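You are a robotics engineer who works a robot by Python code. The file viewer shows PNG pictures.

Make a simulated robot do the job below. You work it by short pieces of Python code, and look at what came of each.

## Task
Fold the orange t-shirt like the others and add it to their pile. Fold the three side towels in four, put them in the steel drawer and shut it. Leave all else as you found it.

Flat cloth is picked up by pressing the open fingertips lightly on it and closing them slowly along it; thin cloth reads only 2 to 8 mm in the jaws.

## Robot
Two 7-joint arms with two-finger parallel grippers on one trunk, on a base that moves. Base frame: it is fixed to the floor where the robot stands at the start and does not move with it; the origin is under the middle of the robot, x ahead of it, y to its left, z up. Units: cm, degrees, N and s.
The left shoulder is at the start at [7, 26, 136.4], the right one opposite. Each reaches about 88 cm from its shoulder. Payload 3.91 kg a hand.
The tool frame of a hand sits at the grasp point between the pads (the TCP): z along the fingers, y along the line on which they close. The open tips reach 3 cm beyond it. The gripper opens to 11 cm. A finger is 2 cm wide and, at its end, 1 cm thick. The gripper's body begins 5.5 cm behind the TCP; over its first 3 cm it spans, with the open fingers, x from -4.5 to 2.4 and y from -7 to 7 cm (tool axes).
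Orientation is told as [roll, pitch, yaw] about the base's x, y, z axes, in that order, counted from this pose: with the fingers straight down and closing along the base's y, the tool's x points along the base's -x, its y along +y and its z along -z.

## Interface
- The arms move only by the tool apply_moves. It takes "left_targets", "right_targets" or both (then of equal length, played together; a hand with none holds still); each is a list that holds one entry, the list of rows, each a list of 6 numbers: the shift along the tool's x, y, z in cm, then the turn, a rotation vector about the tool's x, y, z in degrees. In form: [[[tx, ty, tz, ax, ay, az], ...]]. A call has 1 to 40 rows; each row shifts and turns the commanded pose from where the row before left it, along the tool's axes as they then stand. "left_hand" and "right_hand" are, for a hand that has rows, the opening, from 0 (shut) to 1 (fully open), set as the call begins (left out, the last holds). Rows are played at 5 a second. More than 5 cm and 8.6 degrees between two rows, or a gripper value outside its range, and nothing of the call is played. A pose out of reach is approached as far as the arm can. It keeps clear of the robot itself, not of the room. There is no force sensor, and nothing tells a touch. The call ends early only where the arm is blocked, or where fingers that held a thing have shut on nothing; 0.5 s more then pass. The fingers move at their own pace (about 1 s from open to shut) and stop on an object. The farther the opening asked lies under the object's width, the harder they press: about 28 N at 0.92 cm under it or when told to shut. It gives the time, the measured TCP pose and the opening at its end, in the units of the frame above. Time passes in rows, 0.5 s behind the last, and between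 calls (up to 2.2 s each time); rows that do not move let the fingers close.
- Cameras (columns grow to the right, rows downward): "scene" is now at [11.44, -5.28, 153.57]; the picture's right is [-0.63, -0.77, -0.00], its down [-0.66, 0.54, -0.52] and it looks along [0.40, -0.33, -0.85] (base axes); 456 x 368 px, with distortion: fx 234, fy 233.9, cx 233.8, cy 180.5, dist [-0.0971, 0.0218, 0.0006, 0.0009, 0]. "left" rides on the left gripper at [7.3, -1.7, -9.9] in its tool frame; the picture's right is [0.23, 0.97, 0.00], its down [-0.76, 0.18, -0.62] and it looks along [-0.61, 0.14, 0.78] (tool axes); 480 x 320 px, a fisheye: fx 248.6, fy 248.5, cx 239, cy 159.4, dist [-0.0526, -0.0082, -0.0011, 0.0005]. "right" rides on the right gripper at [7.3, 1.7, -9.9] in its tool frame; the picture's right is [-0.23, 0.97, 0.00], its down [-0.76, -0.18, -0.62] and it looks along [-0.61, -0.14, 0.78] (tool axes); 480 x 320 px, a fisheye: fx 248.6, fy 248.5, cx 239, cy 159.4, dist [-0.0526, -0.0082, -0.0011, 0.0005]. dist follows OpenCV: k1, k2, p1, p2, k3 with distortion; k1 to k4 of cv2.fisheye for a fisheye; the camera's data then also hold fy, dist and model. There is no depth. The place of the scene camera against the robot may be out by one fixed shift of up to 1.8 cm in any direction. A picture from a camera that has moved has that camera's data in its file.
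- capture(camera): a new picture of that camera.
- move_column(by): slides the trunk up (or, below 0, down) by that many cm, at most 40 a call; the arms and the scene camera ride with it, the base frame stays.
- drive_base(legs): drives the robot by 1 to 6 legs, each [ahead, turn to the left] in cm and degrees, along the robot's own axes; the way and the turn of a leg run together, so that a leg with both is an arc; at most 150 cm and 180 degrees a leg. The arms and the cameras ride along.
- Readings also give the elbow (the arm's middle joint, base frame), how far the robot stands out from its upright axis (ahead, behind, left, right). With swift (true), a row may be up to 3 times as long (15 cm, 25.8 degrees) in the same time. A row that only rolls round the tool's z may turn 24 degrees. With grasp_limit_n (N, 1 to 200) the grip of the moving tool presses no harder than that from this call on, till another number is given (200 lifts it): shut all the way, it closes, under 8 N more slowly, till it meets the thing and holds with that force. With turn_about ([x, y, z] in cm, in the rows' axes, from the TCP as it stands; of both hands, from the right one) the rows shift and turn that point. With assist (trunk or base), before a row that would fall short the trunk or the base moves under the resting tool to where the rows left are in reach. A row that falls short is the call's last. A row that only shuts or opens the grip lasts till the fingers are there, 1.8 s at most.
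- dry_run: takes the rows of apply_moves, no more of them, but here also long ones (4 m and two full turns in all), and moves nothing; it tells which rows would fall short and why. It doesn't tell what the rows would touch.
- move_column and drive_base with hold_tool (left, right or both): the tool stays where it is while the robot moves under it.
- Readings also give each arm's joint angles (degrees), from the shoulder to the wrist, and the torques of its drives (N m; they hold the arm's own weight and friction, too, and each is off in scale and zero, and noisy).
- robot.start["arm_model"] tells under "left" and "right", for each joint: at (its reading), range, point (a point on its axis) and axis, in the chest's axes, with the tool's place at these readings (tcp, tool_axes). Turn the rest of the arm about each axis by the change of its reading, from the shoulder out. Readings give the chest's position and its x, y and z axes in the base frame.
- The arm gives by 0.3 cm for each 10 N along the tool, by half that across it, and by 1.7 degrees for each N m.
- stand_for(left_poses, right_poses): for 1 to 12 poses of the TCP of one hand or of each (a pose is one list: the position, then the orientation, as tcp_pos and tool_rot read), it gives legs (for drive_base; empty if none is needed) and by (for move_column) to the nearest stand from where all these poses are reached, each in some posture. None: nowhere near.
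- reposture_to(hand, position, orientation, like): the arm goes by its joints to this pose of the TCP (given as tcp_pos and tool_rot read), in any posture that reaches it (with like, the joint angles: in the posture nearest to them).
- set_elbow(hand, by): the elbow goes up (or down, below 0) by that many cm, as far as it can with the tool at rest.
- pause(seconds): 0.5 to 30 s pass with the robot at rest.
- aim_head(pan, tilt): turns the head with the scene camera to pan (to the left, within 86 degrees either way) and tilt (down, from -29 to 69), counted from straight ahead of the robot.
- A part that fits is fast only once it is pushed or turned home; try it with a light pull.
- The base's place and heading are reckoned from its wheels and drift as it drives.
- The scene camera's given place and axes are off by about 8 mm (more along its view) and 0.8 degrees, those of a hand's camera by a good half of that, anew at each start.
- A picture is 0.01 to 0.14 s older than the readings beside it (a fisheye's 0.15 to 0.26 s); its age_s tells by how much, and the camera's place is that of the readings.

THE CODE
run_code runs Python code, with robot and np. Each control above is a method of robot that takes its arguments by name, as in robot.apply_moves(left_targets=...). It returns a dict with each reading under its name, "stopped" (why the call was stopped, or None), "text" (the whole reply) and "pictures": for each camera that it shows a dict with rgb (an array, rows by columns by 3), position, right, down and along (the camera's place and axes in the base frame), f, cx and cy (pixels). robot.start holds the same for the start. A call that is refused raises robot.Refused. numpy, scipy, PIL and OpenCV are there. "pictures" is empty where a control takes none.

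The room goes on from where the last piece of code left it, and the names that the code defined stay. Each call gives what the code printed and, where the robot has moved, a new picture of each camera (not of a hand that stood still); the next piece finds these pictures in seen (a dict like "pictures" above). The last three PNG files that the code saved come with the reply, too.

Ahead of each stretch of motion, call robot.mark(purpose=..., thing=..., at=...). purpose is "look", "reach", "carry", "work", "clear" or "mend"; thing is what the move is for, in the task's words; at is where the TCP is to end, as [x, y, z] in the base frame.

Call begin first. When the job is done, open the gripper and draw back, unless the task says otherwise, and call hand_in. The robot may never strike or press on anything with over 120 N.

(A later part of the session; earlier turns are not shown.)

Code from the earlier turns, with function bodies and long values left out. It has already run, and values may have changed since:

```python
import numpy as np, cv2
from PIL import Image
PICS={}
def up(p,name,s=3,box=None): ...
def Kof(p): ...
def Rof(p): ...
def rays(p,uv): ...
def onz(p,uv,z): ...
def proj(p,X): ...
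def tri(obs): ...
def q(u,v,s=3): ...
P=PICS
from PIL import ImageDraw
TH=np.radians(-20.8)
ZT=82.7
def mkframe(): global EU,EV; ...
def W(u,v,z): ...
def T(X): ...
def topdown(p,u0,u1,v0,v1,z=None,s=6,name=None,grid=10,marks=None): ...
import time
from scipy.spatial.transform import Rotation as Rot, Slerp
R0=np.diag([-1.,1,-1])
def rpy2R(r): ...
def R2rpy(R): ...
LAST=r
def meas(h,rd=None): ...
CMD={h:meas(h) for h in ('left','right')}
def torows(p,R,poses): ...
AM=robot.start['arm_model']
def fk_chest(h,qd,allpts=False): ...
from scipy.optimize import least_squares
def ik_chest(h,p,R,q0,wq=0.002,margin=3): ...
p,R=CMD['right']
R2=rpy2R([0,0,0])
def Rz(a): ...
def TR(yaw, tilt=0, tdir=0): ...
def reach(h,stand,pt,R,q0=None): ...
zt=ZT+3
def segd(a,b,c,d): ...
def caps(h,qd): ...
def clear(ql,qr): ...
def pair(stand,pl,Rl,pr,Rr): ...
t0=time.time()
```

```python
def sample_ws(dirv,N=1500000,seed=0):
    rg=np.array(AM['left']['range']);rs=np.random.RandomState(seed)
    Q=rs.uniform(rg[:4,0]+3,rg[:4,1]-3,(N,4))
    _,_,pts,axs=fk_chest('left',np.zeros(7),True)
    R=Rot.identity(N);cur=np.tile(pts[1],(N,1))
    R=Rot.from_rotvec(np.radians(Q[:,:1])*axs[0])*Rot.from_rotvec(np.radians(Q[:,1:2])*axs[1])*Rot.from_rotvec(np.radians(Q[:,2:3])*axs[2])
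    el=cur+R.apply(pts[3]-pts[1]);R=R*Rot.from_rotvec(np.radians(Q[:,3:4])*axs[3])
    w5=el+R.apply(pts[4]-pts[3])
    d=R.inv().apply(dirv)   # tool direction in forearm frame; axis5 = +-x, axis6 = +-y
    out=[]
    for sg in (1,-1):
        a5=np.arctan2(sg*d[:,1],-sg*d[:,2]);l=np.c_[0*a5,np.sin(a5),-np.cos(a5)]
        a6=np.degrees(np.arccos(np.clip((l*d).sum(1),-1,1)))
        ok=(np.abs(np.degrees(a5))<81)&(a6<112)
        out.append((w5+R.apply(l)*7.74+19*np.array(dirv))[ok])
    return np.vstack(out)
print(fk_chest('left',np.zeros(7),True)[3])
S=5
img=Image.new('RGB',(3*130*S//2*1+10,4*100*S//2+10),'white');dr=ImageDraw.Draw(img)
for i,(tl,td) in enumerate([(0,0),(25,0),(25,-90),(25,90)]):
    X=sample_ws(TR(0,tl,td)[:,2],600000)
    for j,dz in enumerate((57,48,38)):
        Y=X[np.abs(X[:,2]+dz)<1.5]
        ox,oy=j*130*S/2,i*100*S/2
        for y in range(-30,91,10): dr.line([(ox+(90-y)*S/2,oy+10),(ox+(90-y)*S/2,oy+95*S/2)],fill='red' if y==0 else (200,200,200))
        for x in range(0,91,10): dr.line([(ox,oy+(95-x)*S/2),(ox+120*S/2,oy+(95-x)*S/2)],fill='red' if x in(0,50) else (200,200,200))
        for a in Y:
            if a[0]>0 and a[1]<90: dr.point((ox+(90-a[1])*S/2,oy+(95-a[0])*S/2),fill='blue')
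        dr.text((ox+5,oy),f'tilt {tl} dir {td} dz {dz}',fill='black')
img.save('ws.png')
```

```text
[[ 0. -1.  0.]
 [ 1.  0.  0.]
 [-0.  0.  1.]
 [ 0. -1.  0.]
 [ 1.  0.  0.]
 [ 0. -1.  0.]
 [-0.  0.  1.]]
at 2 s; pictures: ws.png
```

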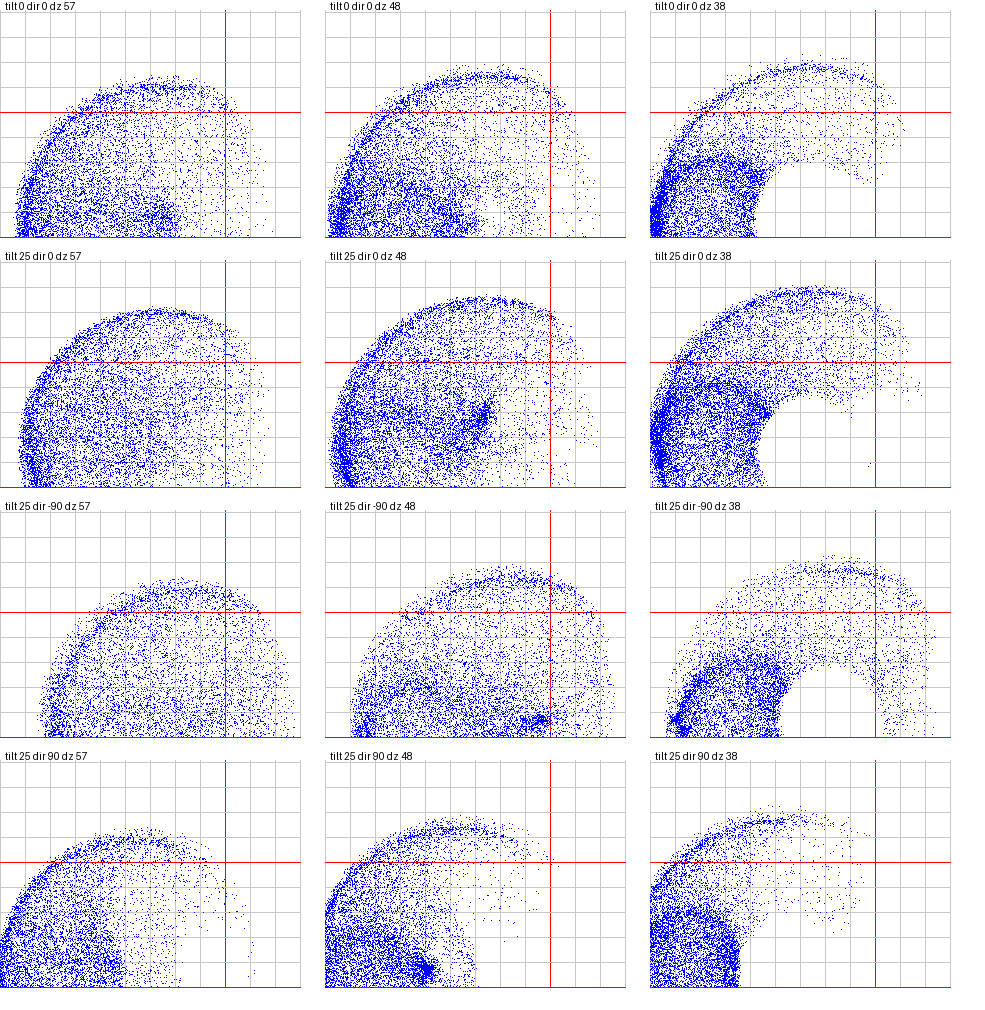

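```python
from scipy.interpolate import PchipInterpolator
def RW(Rt): return Rz(np.degrees(TH))@Rt     # table-frame orientation -> base frame
def PW(u,v,z,yaw=0,tilt=0,tdir=0): return (W(u,v,z),RW(TR(yaw,tilt,tdir)))
def plan(wl=None,wr=None,step=4.0,rot=7.5,ease=True,start=None,nmin=1):
    """smooth paths through waypoints (pos,R); both hands share the timing"""
    H={h:[(start or CMD)[h]]+list(w) for h,w in (('left',wl),('right',wr)) if w}
    n=len(next(iter(H.values())))
    d=np.zeros(n-1)
    for w in H.values():
        assert len(w)==n
        for i in range(n-1):
            d[i]=max(d[i],np.linalg.norm(w[i+1][0]-w[i][0])/step,np.degrees(Rot.from_matrix(w[i][1].T@w[i+1][1]).magnitude())/rot,1e-3)
    t=np.r_[0,np.cumsum(d)]
    N=max(nmin,int(np.ceil(t[-1]*(1.12 if ease else 1))))
    while True:
        s=np.linspace(0,1,N+1)[1:]
        if ease and N>2:
            g=np.linspace(0,1,400);vv=np.minimum(1,np.minimum(0.45+g*N/3,0.3+(1-g)*N/3));cs=np.r_[0,np.cumsum((vv[1:]+vv[:-1])/2)];s=np.interp(s,g,cs/cs[-1])
        s=np.clip(s*t[-1],0,t[-1]);out={};ok=True
        for h,w in H.items():
            pos=PchipInterpolator(t,np.array([a for a,_ in w]))(s)
            Rs=Slerp(t,Rot.from_matrix([b for _,b in w]))(s).as_matrix()
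            out[h]=list(zip(pos,Rs))
            rw=np.array(torows(*w[0],out[h]))
            if np.linalg.norm(rw[:,:3],axis=1).max()>4.95 or np.linalg.norm(rw[:,3:],axis=1).max()>8.5: ok=False
        if ok: return out
        N+=1
def dry(pl):
    kw={h+'_targets':[torows(*CMD[h],pl[h])] for h in pl}
    return robot.dry_run(**kw)['text']
def brief(r):
    s='t %.1f stop %s | base %s chest %.1f\n'%(r['time'],r['stopped'],r['robot x, y, heading'],r['chest position'][2])
    for h in ('left','right'):
        p,R=meas(h,r);c=CMD[h]
        s+=' %s uvz %s err %s %.1fdeg w %.2f elb %s q %s\n'%(h,T(p),T(p-c[0]),np.degrees(Rot.from_matrix(R.T@c[1]).magnitude()),r[h+'_width'],T(np.array(r[h+'_elbow'])).round(0),np.round(r[h+'_joint angles']).astype(int))
    print(s,end='')
def run(pl,lh=None,rh=None,check=True,quiet=False,**kw):
    global LAST
    if check:
        t=dry(pl)
        if 'every row is in reach' not in t: raise RuntimeError(t)
    n=len(next(iter(pl.values())))
    for i in range(0,n,40):
        k={h+'_targets':[torows(*CMD[h],pl[h][i:i+40])] for h in pl}
        if lh is not None and i==0: k['left_hand']=float(np.clip(lh/11,0,1))
        if rh is not None and i==0: k['right_hand']=float(np.clip(rh/11,0,1))
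        r=robot.apply_moves(**k,**kw);LAST=r
        for h in pl: CMD[h]=pl[h][i:i+40][-1]
        if r['stopped']:
            print('STOPPED',r['text']);brief(r)
            for h in pl: CMD[h]=meas(h)
            raise RuntimeError('stopped')
    if not quiet: brief(r)
    return r
def sync(r,hands=('left','right')):
    global LAST
    LAST=r
    for h in hands: CMD[h]=meas(h)
    brief(r)
def snap(name,cams=('scene','left','right')):
    for c in cams:
        PICS[name+c[0]]=robot.capture(camera=c)['pictures'][c]
        PICS[name+c[0]]['rd']=LAST
print('left rack leg',T(onz(P['s1'],[q(100,722),q(45,598),q(105,468)],0)))
pl=plan([(np.array([42,12,101.]),rpy2R([0,0,-30])),(np.array([38,26,102.]),rpy2R([0,0,-90]))],[(np.array([34,-38,97.]),rpy2R([0,0,30])),(np.array([44,-40,102.]),rpy2R([0,0,90]))])
print(len(pl['left']),dry(pl))
```

```text
left rack leg [[ -8.57 189.5    0.  ]
 [ -1.03 252.44  -0.  ]
 [ 39.46 307.27   0.  ]]
14 left hand would fall short: row 1, 2, 3, 4, 5, 6, 7, 8, 9, 10, 11, 12, 13, 14 (row 1: the arm would meet the robot's body; short by 1.7 cm and 3.0 degrees; another posture of the arm reaches the last pose; with assist the robot looks for a place from which the rows are in reach)
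at 2 s; pictures: scene
```

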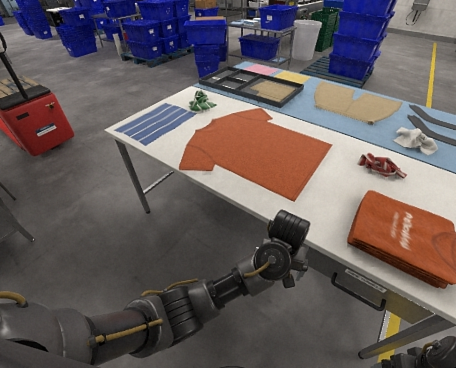

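```python
for nm,w in [('y',[(np.array([45.7,10,93.]),rpy2R([0,0,0]))]),('y+z',[(np.array([45.7,10,98.]),rpy2R([0,0,0]))]),('z',[(np.array([45.7,-1.5,100.]),rpy2R([0,0,0]))]),('x',[(np.array([52,3,96.]),rpy2R([0,0,0]))]),
             ('full',[(np.array([46,12,97.]),rpy2R([0,0,-20])),(np.array([42,28,101.]),rpy2R([0,0,-90]))])]:
    print(nm,dry(plan(w))[:230])
print(dry(plan(None,[(np.array([34,-38,97.]),rpy2R([0,0,30])),(np.array([44,-40,102.]),rpy2R([0,0,90]))])))
```

```text
y left hand would fall short: row 3, 4 (row 3: joint 6 at its end (1 is at the shoulder); short by 3.2 cm and 0.0 degrees; another posture of the arm reaches the last pose; with assist the robot looks for a place from which the rows
y+z left hand would fall short: row 1, 2, 3, 4 (row 1: the arm would meet the robot's body; short by 1.3 cm and 0.0 degrees; another posture of the arm reaches the last pose; with assist the robot looks for a place from which the rows
z left hand would fall short: row 1, 2 (row 1: the arm would meet the robot's body; short by 2.8 cm and 0.0 degrees; another posture of the arm reaches the last pose; with assist the robot looks for a place from which the rows are i
x left hand would fall short: row 2, 3 (row 2: the arm would meet the robot's body; short by 3.2 cm and 0.0 degrees; another posture of the arm reaches the last pose; with assist the robot looks for a place from which the rows are i
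full left hand would fall short: row 1, 2, 3, 4, 5, 6, 7, 8, 9, 10, 11, 12, 13, 14, 15 (row 1: the arm would meet the robot's body; short by 0.7 cm and 1.0 degrees; another posture of the arm reaches the last pose; with assist the robo
every row is in reach
at 2 s; pictures: scene
```

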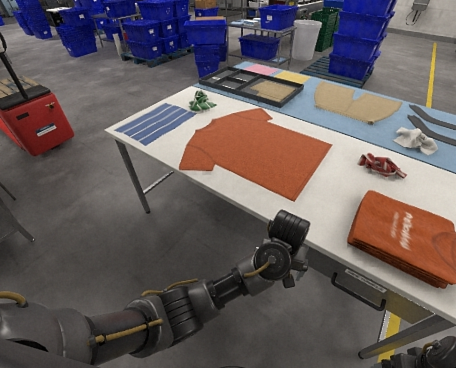

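```python
def sols(h,p,R,n=60,seed=0):
    rs=np.random.RandomState(seed);rg=np.array(AM[h]['range']);out=[]
    for i in range(n):
        s=rs.uniform([-20,-10,-120,20,-80,-110,-100],[110,110,40,140,80,0,100])
        x,e,ea=ik_chest(h,np.array(p,float),R,s,wq=0.0005,margin=1)
        if e<0.1 and ea<0.3: out.append(x)
    out.sort(key=lambda x:x[4]);res=[]
    for x in out:
        if not res or min(np.abs(x-y).max() for y in res)>14: res.append(x)
    return res
for tgt in [(42,26,-35),(42,15,-50),(28,15,-48),(62,15,-45),(45,0,-45)]:
    print(tgt)
    for x in sols('left',tgt,rpy2R([0,0,-90])):
        print('   ',x.round(0),'elbow',fk_chest('left',x,True)[2][3].round(0))
```

```text
(42, 26, -35)
    [ 81.  41. -96. 121. -83. -12.  80.] elbow [37. 49. -5.]
    [ 102.   34. -130.  122.  -57.   -8.   83.] elbow [39. 45.  5.]
    [ 110.   26. -146.  123.  -41.   -7.   84.] elbow [41. 41.  9.]
(42, 15, -50)
    [ 55.  22. -85.  95. -83. -33.  69.] elbow [ 37.  38. -20.]
    [  68.   21. -107.   98.  -68.  -24.   75.] elbow [ 40.  37. -15.]
    [   8.  -21.   18.   98.  -67. -114.  -41.] elbow [ 15.  14. -35.]
    [   4.  -11.    0.  102.  -36. -109.  -55.] elbow [ 13.  19. -37.]
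    [   4.   -7.   -8.  102.  -20. -108.  -63.] elbow [ 13.  21. -37.]
    [   5.   -1.  -17.  103.   -0. -108.  -72.] elbow [ 13.  24. -37.]
    [   6.    2.  -25.  103.   14. -108.  -79.] elbow [ 14.  26. -37.]
    [   8.    5.  -32.  102.   29. -109.  -87.] elbow [ 15.  28. -37.]
    [  12.    8.  -40.  101.   45. -110.  -94.] elbow [ 17.  30. -36.]
(28, 15, -48)
    [  61.   20. -108.  124.  -83.  -38.  106.] elbow [ 38.  36. -19.]
    [  70.   15. -123.  124.  -68.  -37.  108.] elbow [ 41.  33. -14.]
    [ -16.  -22.    8.  125.  -53. -113.  -54.] elbow [ -0.  12. -35.]
    [  80.    7. -138.  125.  -51.  -35.  110.] elbow [44. 28. -9.]
    [ -17.  -10.   -6.  125.  -31. -112.  -57.] elbow [ -1.  19. -36.]
    [ -14.    4.  -23.  126.   -6. -112.  -61.] elbow [  1.  27. -37.]
    [ -10.   11.  -34.  126.   10. -112.  -64.] elbow [  3.  32. -37.]
    [  -4.   17.  -45.  125.   25. -112.  -66.] elbow [  6.  35. -37.]
    [   3.   23.  -58.  125.   41. -112.  -69.] elbow [ 11.  38. -36.]
    [  12.   26.  -73.  125.   57. -113.  -71.] elbow [ 15.  40. -34.]
(62, 15, -45)
    [ 58.   3. -36.  33. -83. -59.  10.] elbow [ 41.  26. -18.]
    [ 62.   4. -51.  34. -82. -44.  16.] elbow [ 41.  27. -16.]
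    [ 53.   0. -15.  36. -80. -77.  -1.] elbow [ 39.  25. -20.]
    [ 69.   6. -79.  38. -78. -20.  28.] elbow [ 43.  27. -13.]
    [ 47.  -3.  -1.  43. -72. -92. -15.] elbow [ 37.  24. -23.]
    [ 74.   6. -98.  43. -72.  -4.  38.] elbow [ 43.  27. -11.]
    [  80.    5. -119.   50.  -61.   10.   51.] elbow [44. 27. -8.]
    [ 42.  -6.   3.  52. -57. -98. -32.] elbow [ 35.  22. -26.]
    [  87.    2. -139.   57.  -44.   21.   66.] elbow [45. 25. -4.]
    [  37.   -7.   -2.   61.  -26. -100.  -58.] elbow [ 32.  21. -28.]
    [  36.   -7.   -7.   63.   -9. -100.  -72.] elbow [ 32.  21. -28.]
    [  36.   -7.  -11.   63.    7. -100.  -84.] elbow [ 32.  21. -28.]
    [  38.   -7.  -17.   61.   31. -100. -103.] elbow [ 32.  21. -28.]
(45, 0, -45)
    [ 67.  -0. -93.  80. -83. -22.  79.] elbow [ 42.  23. -15.]
    [  77.   -2. -111.   83.  -69.  -11.   86.] elbow [43. 22. -9.]
    [  15.  -21.  -12.   88.  -44. -114.  -31.] elbow [ 19.  12. -33.]
    [  15.  -17.  -20.   90.  -27. -112.  -41.] elbow [ 19.  14. -34.]
    [  18.  -10.  -35.   91.    5. -111.  -59.] elbow [ 21.  17. -34.]
    [  20.   -8.  -42.   90.   20. -112.  -67.] elbow [ 22.  19. -34.]
    [  24.   -6.  -50.   89.   39. -113.  -77.] elbow [ 24.  20. -33.]
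at 2 s; pictures: none, as the robot has not moved
```

```python
for h in ('left','right'): AM[h]['range'][1][0]=-9.5   # the chest stops the upper arm about here
def track(h,stand,poses,q0,show=True):
    u0,v0,hd,zc=stand;Q=Rz(hd).T;x=np.array(q0,float);out=[]
    for pt,R in poses:
        x,e,ea=ik_chest(h,Q@(np.array(pt,float)-[u0,v0,zc]),Q@R,x,wq=0.003,margin=2)
        out.append((x,e,ea))
        if show: print('  ',h,np.round(pt,1),x.round(0),'%.1f %.1f'%(e,ea))
    return out
st=(22,50,0,134)
track('left',st,[((62,74,95),TR(-90,10)),((67,74,85.7),TR(-90)),((47,74,90),TR(-90,12)),((52,74,99),TR(-90,25)),((67,74,103),TR(-90,20)),((80,74,97),TR(-90,10)),((87,74,87),TR(-90,0))],[10,5,-10,100,0,-105,-80])
track('right',st,[((72,26,95),TR(90,10)),((79,26,85.7),TR(90)),((59,26,90),TR(90,12)),((61,26,93),TR(90,15)),((67,26,95),TR(90,10)),((72,26,91),TR(90,5)),((75,26,87),TR(90,0))],[10,5,-10,100,0,-105,-80]);
```

```text
left [62 74 95] [  -2.    1.   -5.  129.    0. -113.  -85.] 1.0 4.4
   left [67.  74.  85.7] [   7.   -0.   -3.  103.    0. -110.  -87.] 0.0 0.0
   left [47 74 90] [ -29.    3.   -5.  142.   -5. -101.  -79.] 0.0 0.0
   left [52 74 99] [ -11.   11.  -15.  142.   -0. -110.  -72.] 4.9 6.0
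   left [ 67  74 103] [  50.   42.  -91.  136.   82. -113.  -80.] 0.9 6.6
   left [80 74 97] [  28.    5.  -14.   95.   22. -113.  -99.] 0.0 0.1
   left [87 74 87] [  41.   -2.   -4.   52.   15.  -93. -100.] 0.0 0.0
   right [72 26 95] [  14.   -0.   -3.  111.    0. -113.  -87.] 0.5 1.8
   right [79.  26.  85.7] [  26.   -1.   -2.   77.   -0. -102.  -88.] 0.0 0.0
   right [59 26 90] [  -8.    1.   -5.  128.   -1. -107.  -84.] 0.0 0.0
   right [61 26 93] [  -4.    1.   -4.  130.   -1. -110.  -84.] 0.0 0.0
   right [67 26 95] [   6.    0.   -4.  121.    0. -113.  -86.] 0.8 3.6
   right [72 26 91] [  15.   -0.   -3.  103.    0. -113.  -87.] 0.0 0.0
   right [75 26 87] [  20.   -1.   -2.   88.    0. -108.  -88.] 0.0 0.0
at 2 s; pictures: none, as the robot has not moved
```

```python
st=(25,50,0,140)
a=track('left',st,[((65,74,94),TR(-90,8)),((67,74,85.7),TR(-90)),((47,74,89),TR(-90,10)),((53,74,97),TR(-90,25)),((66,74,102),TR(-90,22)),((80,74,96),TR(-90,10)),((87,74,87),TR(-90,0))],[10,8,-15,100,0,-105,-80])
b=track('right',st,[((75,26,94),TR(90,5)),((79,26,85.7),TR(90)),((59,26,89),TR(90,10)),((61,26,92),TR(90,15)),((67,26,94),TR(90,10)),((72,26,91),TR(90,5)),((75,26,87),TR(90,0))],[10,8,-15,100,0,-105,-80]);
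```

```text
left [65 74 94] [  -3.    3.   -7.  119.    5. -108.  -87.] 0.0 0.0
   left [67.  74.  85.7] [   2.    1.   -5.   99.    5. -100.  -90.] 0.0 0.0
   left [47 74 89] [-33.  12. -13. 132.  -1. -87. -71.] 0.0 0.0
   left [53 74 97] [-27.  19. -13. 142. -13. -88. -54.] 0.1 0.0
   left [ 66  74 102] [  -2.    3.   -7.  133.    1. -108.  -83.] 0.0 0.0
   left [80 74 96] [  19.   -0.   -3.   95.    0. -104.  -87.] 0.0 0.0
   left [87 74 87] [ 35.  -1.  -2.  52.  -0. -87. -88.] 0.0 0.0
   right [75 26 94] [  13.    0.   -4.   99.    3. -108.  -88.] 0.0 0.0
   right [79.  26.  85.7] [ 20.  -1.  -3.  74.   2. -94. -89.] 0.0 0.0
   right [59 26 89] [-15.   3.  -7. 120.   2. -95. -84.] 0.0 0.0
   right [61 26 92] [-13.   4.  -7. 124.   2. -95. -83.] 0.0 0.0
   right [67 26 94] [  -1.    2.   -5.  116.    2. -106.  -86.] 0.0 0.0
   right [72 26 91] [   8.    0.   -4.  101.    2. -104.  -88.] 0.0 0.0
   right [75 26 87] [ 14.  -1.  -3.  86.   2. -99. -88.] 0.0 0.0
at 2 s; pictures: none, as the robot has not moved
```

```python
ch=np.array([0,0,136.44])
RDY={'left':(np.array([38,25,93.]),TR(-90,12)),'right':(np.array([42,-26,93.]),TR(90,12))}
QR={}
for h in RDY:
    x,e,ea=ik_chest(h,RDY[h][0]-ch,RDY[h][1],np.array([0,12,-20,110,10,-105,-80.]))
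    QR[h]=x;print(h,x.round(0),e,ea,R2rpy(RDY[h][1]))
    q0=np.array(LAST[h+'_joint angles'])
    for s in np.linspace(0,1,7): 
        p,R=fk_chest(h,q0+(x-q0)*s);print('   ',T(p+ch).round(0),R[:,2].round(2))
```

```text
left [  -5.    9.  -13.  127.   16. -109.  -89.] 0.00022368898592107828 0.001366624260725473 [ 12.   0. -90.]
    [43. 15. 93.] [ 0.  0. -1.]
    [41. 18. 92.] [ 0.   -0.05 -1.  ]
    [39. 21. 92.] [ 0.03 -0.09 -1.  ]
    [37. 25. 91.] [ 0.06 -0.1  -0.99]
    [34. 29. 91.] [ 0.1  -0.09 -0.99]
    [30. 33. 92.] [ 0.15 -0.06 -0.99]
    [27. 37. 93.] [ 0.21  0.   -0.98]
right [   0.    7.   -9.  121.   15. -109.  -94.] 0.00023554265151665 0.0017965250994246061 [-12.   0.  90.]
    [ 39. -23.  86.] [ 0.  0. -1.]
    [ 44. -11.  88.] [ 0.32  0.16 -0.93]
    [49. -3. 92.] [ 0.56  0.18 -0.81]
    [53. -0. 96.] [ 0.68  0.08 -0.73]
    [55. -2. 98.] [ 0.65 -0.06 -0.76]
    [53. -6. 96.] [ 0.47 -0.11 -0.88]
    [48. -9. 93.] [ 0.21 -0.   -0.98]
at 2 s; pictures: none, as the robot has not moved
```

```python
robot.mark(purpose='reach',thing='orange t-shirt',at=list(W(65,75,96)))
for h in ('left','right'):
    r=robot.reposture_to(hand=h,position=list(RDY[h][0]),orientation=list(R2rpy(RDY[h][1])),like=list(QR[h]))
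sync(r)
r=robot.move_column(by=3.6);sync(r)
def base(rd=None):
    x,y,hd=(rd or LAST)['robot x, y, heading'];t=T([x,y,0]);return np.array([t[0],t[1],hd-np.degrees(TH)])
def simlegs(b,legs):
    u,v,h=b;out=[]
    for d,a in legs:
        for i in range(20):
            h+=a/40;u+=d/20*np.cos(np.radians(h));v+=d/20*np.sin(np.radians(h));h+=a/40;out.append((u,v,h))
    return np.array(out)
b0=base()
def f(x): return simlegs(b0,[[12,x[0]],[x[1],0],[14,x[2]]])[-1]-[25,50,0]
s=least_squares(f,[50,30,-70]).x;legs=[[12,s[0]],[s[1],0],[14,s[2]]];print(b0,legs)
r=robot.drive_base(legs=[[float(a),float(b)] for a,b in legs]);sync(r);print(base())
r=robot.aim_head(pan=0,tilt=58);LAST=r
snap('a');up(P['as'],'a.png');topdown(P['as'],50,150,-45,145,name='t.png',s=7);
```

```text
t 9.2 stop None | base [-0.04, -0.16, 0.1] chest 136.4
 left uvz [26.64 36.84 92.97] err [0. 0. 0.] 0.0deg w 11.02 elb [-5. 32. 99.] q [  -5    9  -13  127   15 -108  -89]
 right uvz [48.48 -9.35 92.98] err [0. 0. 0.] 0.0deg w 11.02 elb [ 20. -24.  99.] q [   0    6   -9  121   14 -109  -93]
t 10.3 stop None | base [-0.04, -0.16, 0.1] chest 140.1
 left uvz [26.65 36.83 96.56] err [0. 0. 0.] 0.0deg w 11.02 elb [ -5.  32. 102.] q [  -6    9  -13  127   15 -108  -89]
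 right uvz [48.54 -9.33 96.55] err [0. 0. 0.] 0.0deg w 11.02 elb [ 20. -24. 102.] q [   0    6   -9  121   14 -109  -93]
[ 0.02 -0.16 20.9 ] [[12, np.float64(56.65226903625926)], [np.float64(34.12800149056081), 0], [14, np.float64(-77.55226903625933)]]
t 18.3 stop None | base [40.54, 36.75, -21.9] chest 140.1
 left uvz [63.43 73.18 96.55] err [0. 0. 0.] 0.0deg w 11.02 elb [ 32.  80. 102.] q [  -6    9  -12  127   15 -108  -90]
 right uvz [66.51 22.1  96.62] err [0. 0. 0.] 0.0deg w 11.02 elb [ 35.  19. 102.] q [   0    6   -8  121   14 -109  -93]
[24.85 48.75 -1.1 ]
at 19 s; pictures: scene, right, left, a.png, t.png
```

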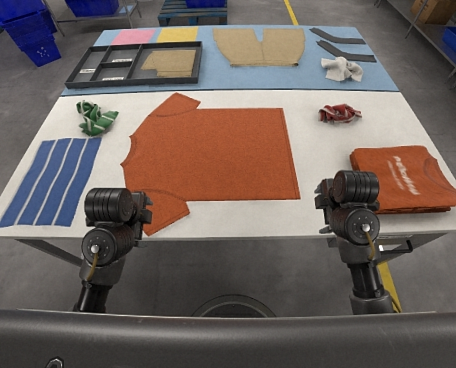

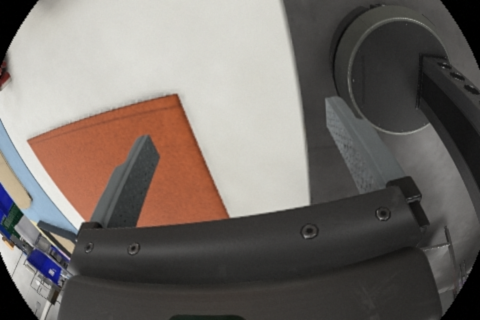

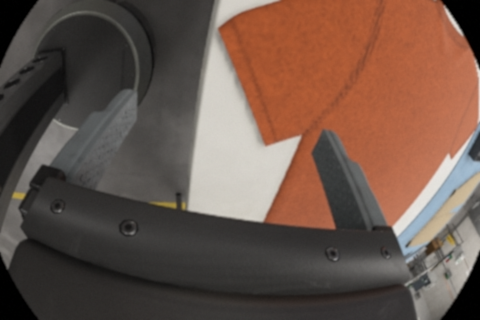

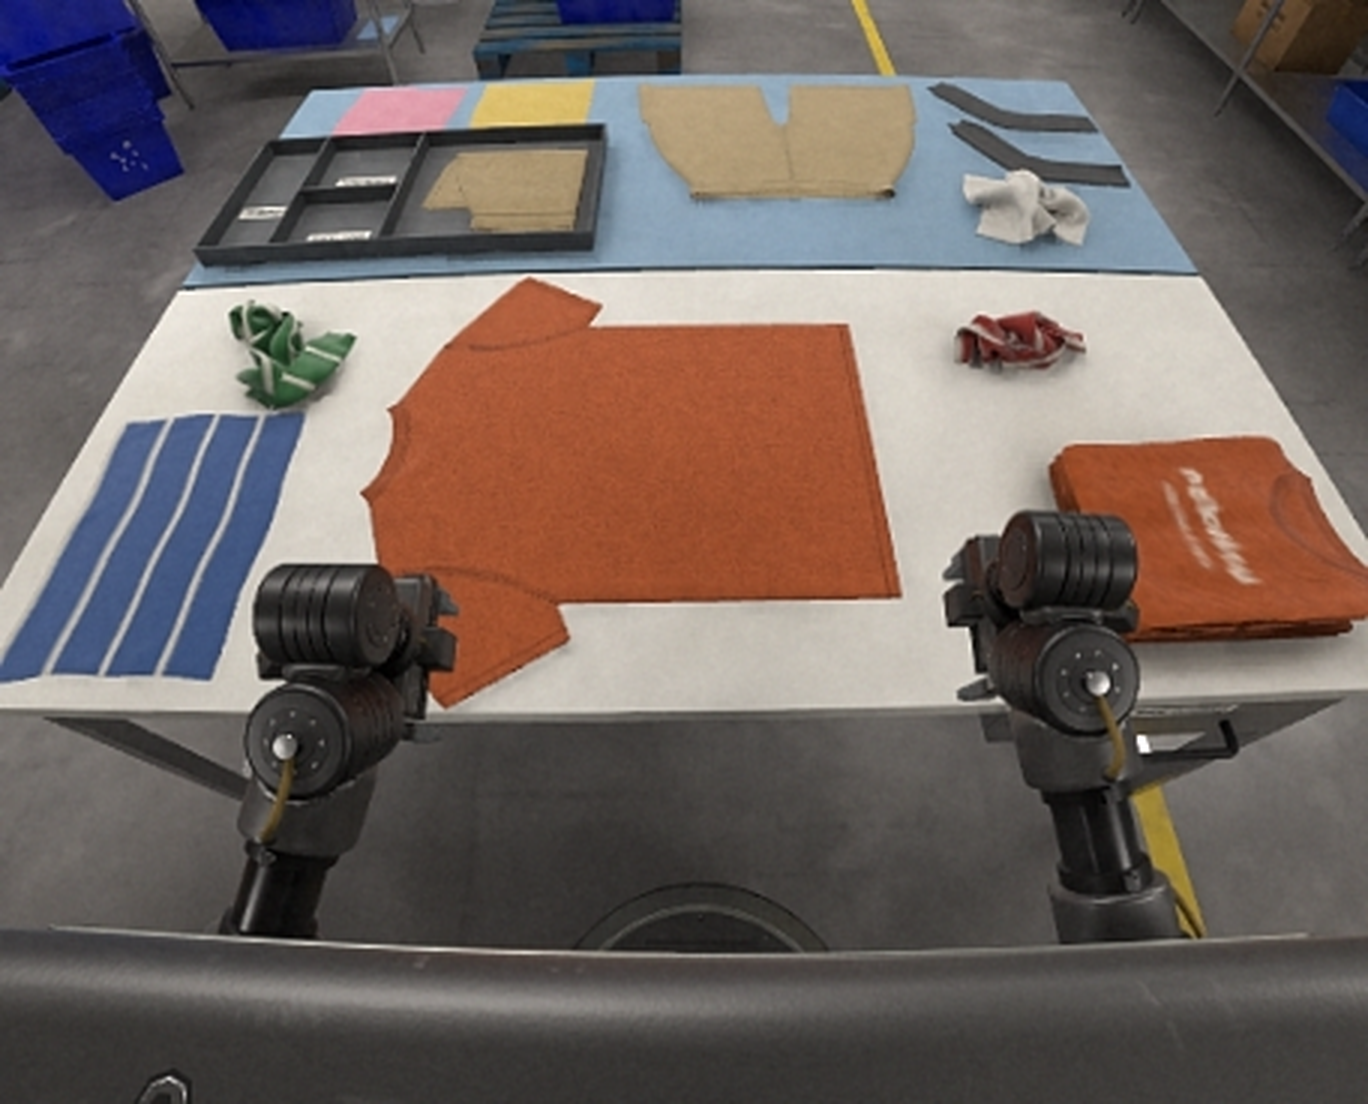

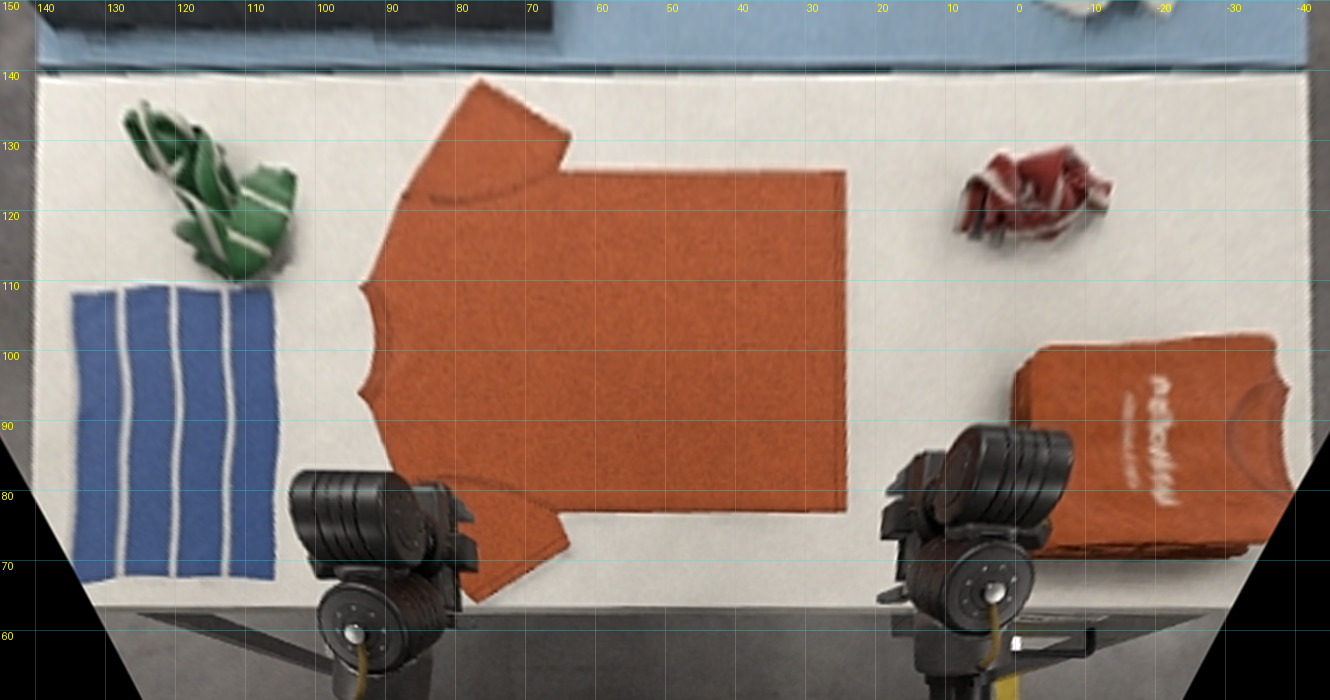

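```python
def overlay(p,pts,name,s=3,box=None):
    im=Image.fromarray(p['rgb']);ox=oy=0
    if box: im=im.crop(box);ox,oy=box[:2]
    im=im.resize((int(im.width*s),int(im.height*s)),Image.LANCZOS);d=ImageDraw.Draw(im)
    if len(pts):
        for x,y in proj(p,pts):
            x=(x-ox+.5)*s-.5;y=(y-oy+.5)*s-.5;d.ellipse([x-3,y-3,x+3,y+3],outline=(0,255,0))
    im.save(name)
def tips(h,rd):
    p,R=meas(h,rd);w=rd[h+'_width']/2
    return [p+R@np.array([x,sy*w,z]) for x in (-1,1) for sy in (-1,1) for z in (3,0)]
overlay(P['al'],tips('left',LAST),'l.png');overlay(P['ar'],tips('right',LAST),'r.png')
```

```text
at 19 s; pictures: l.png, r.png
```

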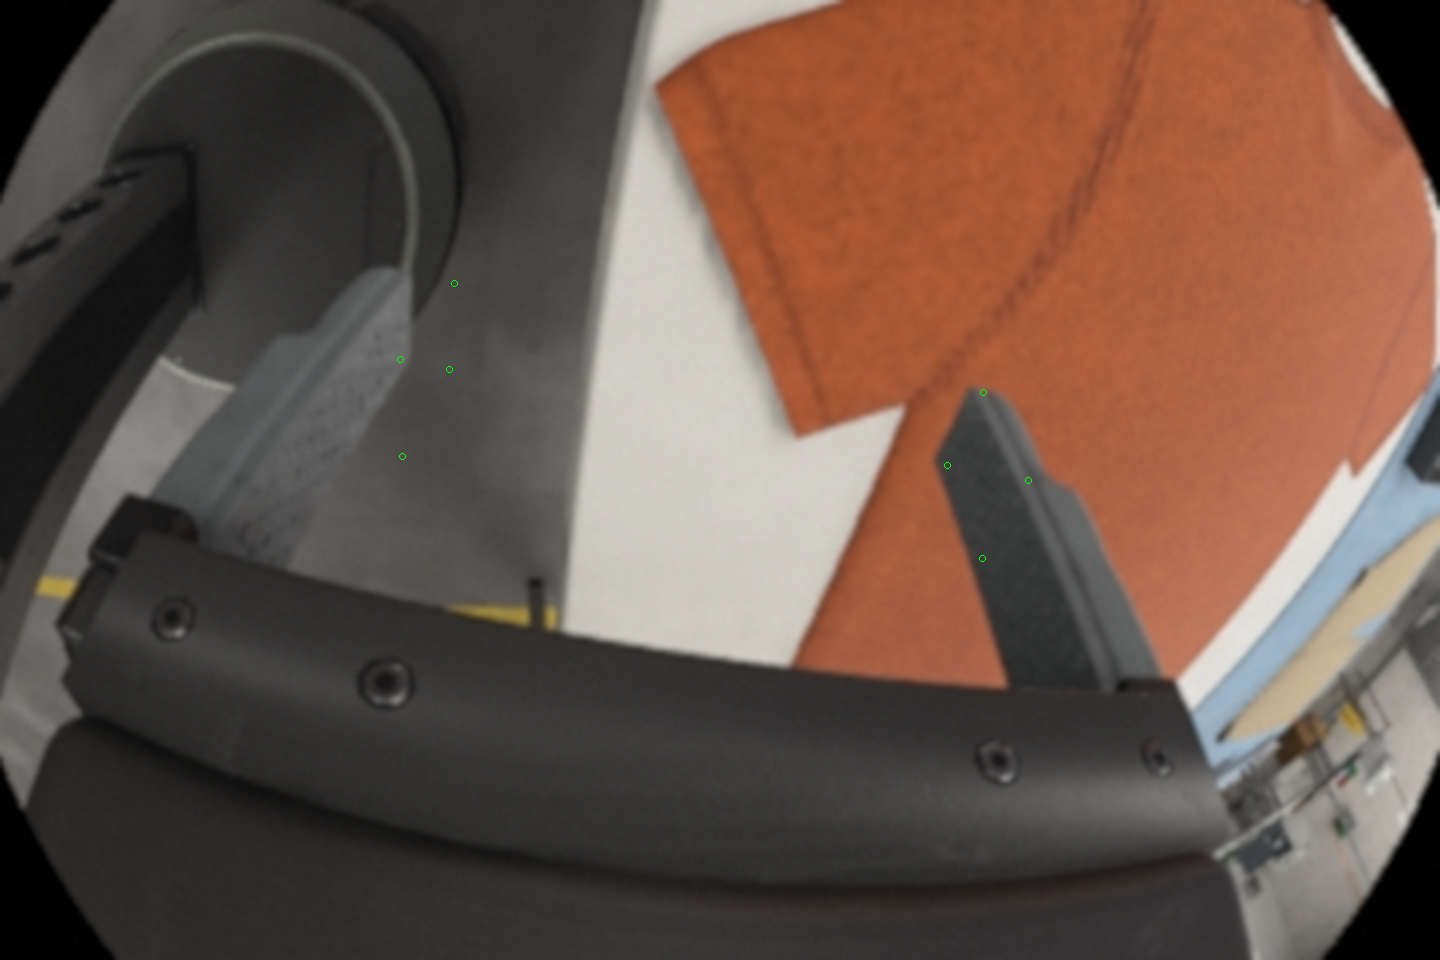

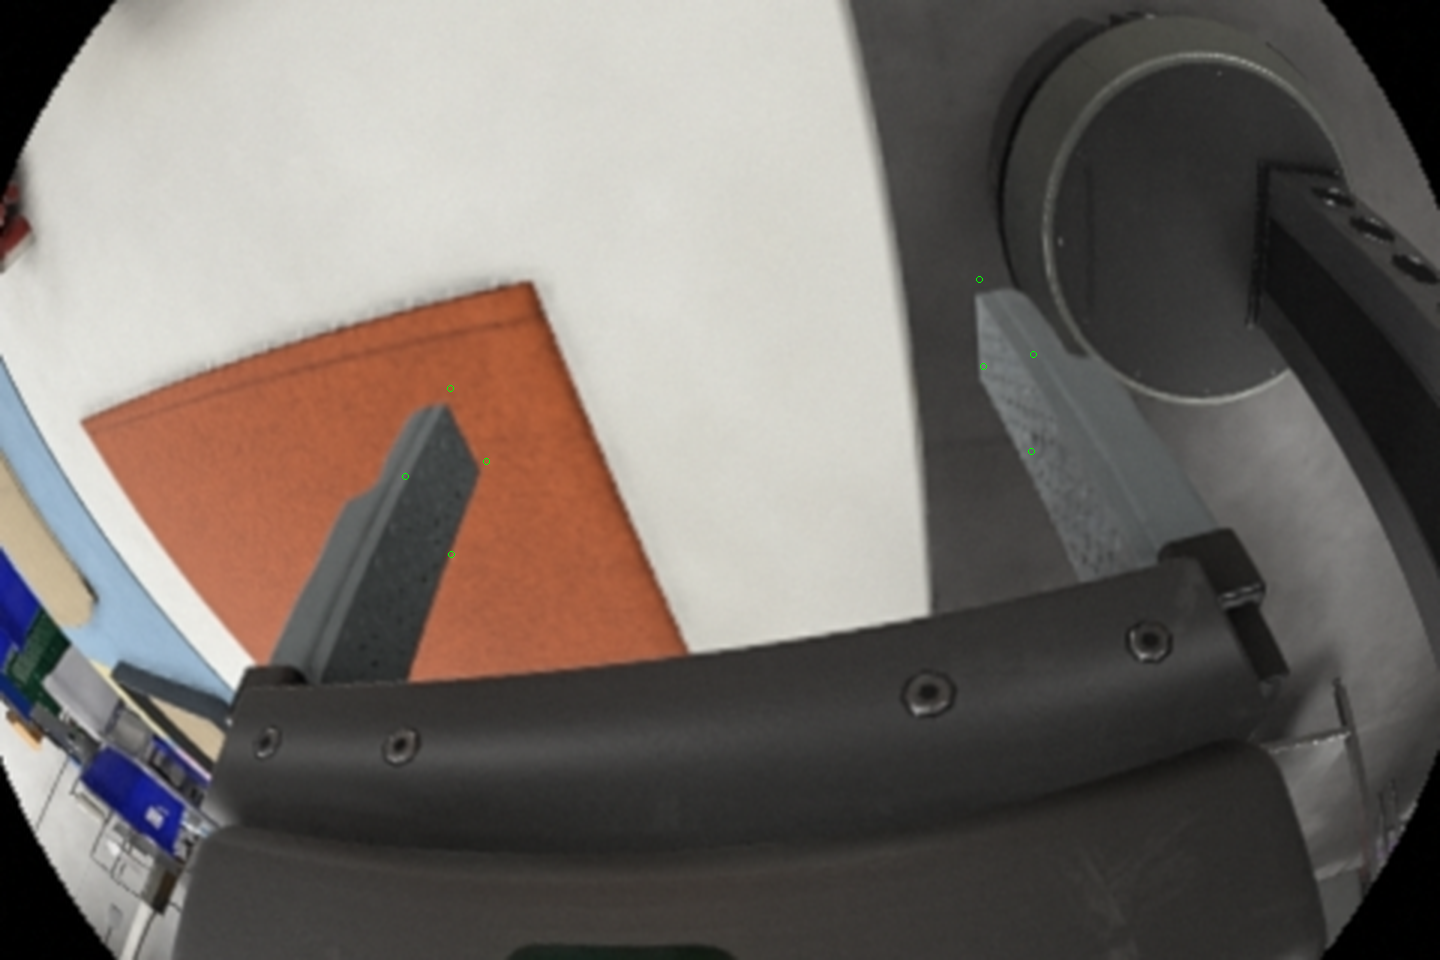

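```python
CAL={'scene':np.zeros(6),'left':np.zeros(6),'right':np.zeros(6)};SSH=np.zeros(3)
def cal(p,c,x=None,ssh=None):
    x=CAL[c] if x is None else x
    R=Rof(p);o=dict(p);o['position']=np.array(p['position'])+R.T@x[:3]
    if c=='scene':
        hd=p.get('rd',robot.start)['robot x, y, heading'][2]
        o['position']=o['position']+Rz(hd)@(SSH if ssh is None else ssh)
    R2=Rot.from_rotvec(np.radians(x[3:])).as_matrix().T@R
    o['right'],o['down'],o['along']=R2;return o
def camof(n): return 'scene' if n in('s0','s1') else 'left' if n=='l0' else 'right' if n=='r0' else {'s':'scene','l':'left','r':'right'}[n[-1]]
def C(n): return cal(P[n],camof(n))
# points: (on_table?, [(pic,(x3,y3))...])
OBS=[(1,[('al',(657,87)),('as',(444,708))]),(1,[('al',(797,438)),('as',(569,638))]),(1,[('al',(907,403)),('as',(557,603))]),
     (1,[('al',(1346,461)),('as',(589,327))]),(1,[('al',(1354,477)),('as',(602,304))]),(1,[('ar',(533,281)),('as',(902,597))]),(1,[('ar',(82,422)),('as',(848,324))]),
     (1,[('s0',(356,476)),('s1',(883,603))]),(1,[('s0',(344,257)),('s1',(997,434))]),(1,[('s0',(109,295)),('s1',(818,356))]),(1,[('s0',(47,592)),('s1',(637,511))]),
     (0,[('l0',(100,332)),('s1',(1098,843)),('s0',(645,510))]),(0,[('l0',(248,345)),('s1',(1004,822)),('s0',(586,550))]),(0,[('l0',(60,235)),('s1',(1152,902)),('s0',(710,515))]),
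     (0,[('l0',(455,388)),('s0',(503,593))]),(0,[('r0',(512,578)),('s1',(1238,972))]),(1,[('l0',(1288,856)),('s1',(315,390))]),
     (2,[('l0',(315,35)),('s1',(1082,1066)),('r0',(573,240))]),(2,[('l0',(1125,530)),('s1',(444,638)),('r0',(1388,415))])]
EDGE={'a':[('al',[(659,3),(608,270),(569,590)]),('ar',[(839,5),(897,280),(927,600)]),('as',[(20,708),(700,711),(1200,700)])],
      '0':[('l0',[(5,358),(160,468),(300,548)]),('s1',[(540,513),(800,655),(1000,762),(1360,961)]),('s0',[(5,667),(200,615),(600,504),(790,450)])]}
TIP=[('al','left',[((1,-1),(408,272)),((-1,-1),(408,358)),((1,1),(970,389)),((-1,1),(937,462))]),('ar','right',[((1,-1),(447,404)),((-1,-1),(480,470)),((1,1),(977,295)),((-1,1),(981,378))])]
ZPRI=[82.7,5]
def ba():
    global SSH,ZT
    X0=np.array([tri([(C(n),q(*uv)) for n,uv in o])[0] if k!=1 else onz(C(o[0][0]),[q(*o[0][1])],ZT)[0] for k,o in OBS])
    ek=list(EDGE)
    x0=np.r_[CAL['scene'],CAL['left'],CAL['right'],SSH,ZT,1.0,np.tile([63.3,0],len(ek)),X0.ravel()];o0=23+2*len(ek)
    def f(x):
        cs={'scene':x[:6],'left':x[6:12],'right':x[12:18]};cache={}
        def G(n):
            if n not in cache: cache[n]=cal(P[n],camof(n),cs[camof(n)],x[18:21])
            return cache[n]
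        z=x[21];X=x[o0:].reshape(-1,3);res=[x[:3]/[.4,.4,.7],x[3:6]/.5,x[6:9]/.3,x[9:12]/.3,x[12:15]/.3,x[15:18]/.3,x[18:21]/.9,[(z-ZPRI[0])/ZPRI[1],(x[22]-1)/.1]]
        for (k,o),Xi in zip(OBS,X):
            for n,uv in o: res.append((proj(G(n),Xi)[0]-q(*uv))/(0.7 if k==1 else 1.2))
            if k==1: res.append([(Xi[2]-z-.15)/.15])
            if k==2: res.append([(Xi[2]-.5)/1.])
        for i,kk in enumerate(ek):
            for n,uvs in EDGE[kk]:
                E=T(onz(G(n),[q(*a) for a in uvs],z));res.append((E[:,0]-x[23+2*i]-x[24+2*i]*(E[:,1]-50)/100)/(.3 if camof(n)=='scene' else .2))
        for n,h,l in TIP:
            rd=P[n]['rd'];p,R=meas(h,rd)
            for (sx,sy),uv in l: res.append((proj(G(n),p+R@[sx*x[22],sy*rd[h+'_width']/2,3])[0]-q(*uv))/1.5)
        return np.concatenate(res)
    s=least_squares(f,x0,loss='soft_l1',f_scale=1.5);x=s.x
    CAL['scene'],CAL['left'],CAL['right']=x[:6],x[6:12],x[12:18];SSH=x[18:21];ZT=x[21]
    cov=np.linalg.inv(s.jac.T@s.jac)
    print(CAL,SSH,'ZT %.2f +- %.2f'%(ZT,np.sqrt(cov[21,21])),x[22:o0],'rms',np.sqrt(np.mean(s.fun**2)),np.abs(s.fun).max())
    return T(x[o0:].reshape(-1,3))
print(ba())
```

```text
{'scene': array([-0.05, -0.12,  1.08,  0.39, -0.14, -0.05]), 'left': array([ 0.59,  0.04,  0.9 ,  0.01,  0.03, -0.08]), 'right': array([ 0.09, -0.29,  0.01, -0.13,  0.01, -0.11])} [-0.4  -0.58 -0.25] ZT 81.85 +- 0.19 [ 0.95 63.93  0.19 63.94 -0.12] rms 0.4999604423378344 3.0135105174548618
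[[ 64.42  76.49  82.  ]
 [ 72.74  63.1   82.02]
 [ 77.36  65.18  81.94]
 [126.65  64.84  82.04]
 [132.09  63.13  82.02]
 [ 77.42  23.66  81.98]
 [126.45  23.81  81.98]
 [ 78.11  23.96  82.  ]
 [126.61  24.15  81.99]
 [131.87  63.82  82.  ]
 [ 73.01  63.25  82.  ]
 [ 66.44 -11.37  74.13]
 [ 65.07  -1.84  70.19]
 [ 65.21 -20.1   70.21]
 [ 65.34  10.74  64.36]
 [ 65.47 -32.48  65.05]
 [ 63.39 138.67  81.96]
 [ 68.82 -38.98   0.07]
 [ 67.37 135.79   0.59]]
at 19 s; pictures: none, as the robot has not moved
```

```python
GL=(68.5,75.3);GR=(80.4,25.8)
robot.mark(purpose='reach',thing='orange t-shirt (near sleeve and hem corner)',at=list(W(*GL,ZT+3.1)))
pl=plan([PW(GL[0]-.5,GL[1],91,-90,3),PW(*GL,ZT+4.3,-90)],[PW(GR[0]-2,GR[1]-.5,91,90,3),PW(*GR,ZT+4.3,90)])
r=run(pl,lh=4.2,rh=4.2)
print(r['left_joint torques'],r['right_joint torques'])
snap('b');overlay(C('bl'),tips('left',r)+[W(64.42,76.49,82),W(72.74,63.1,82),W(77.36,65.18,82)],'l.png');overlay(C('br'),tips('right',r)+[W(77.42,23.66,82),W(126.45,23.81,82)],'r.png')
```

```text
t 21.6 stop None | base [40.53, 36.75, -21.9] chest 140.1
 left uvz [68.46 75.32 86.18] err [-0.04  0.02  0.03] 0.2deg w 4.22 elb [ 38.  76. 102.] q [   3    3   -4   98   16 -101 -100]
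 right uvz [80.37 25.81 86.14] err [-0.03  0.01 -0.01] 0.2deg w 4.25 elb [ 49.  24. 107.] q [ 24  -2  -6  69  10 -93 -94]
[10.22, 1.17, 0.76, 6.74, -0.1, 0.03, -0.01] [19.49, -1.64, -0.02, 9.42, 0.02, 0.01, -0.12]
at 22 s; pictures: scene, right, left, l.png, r.png
```

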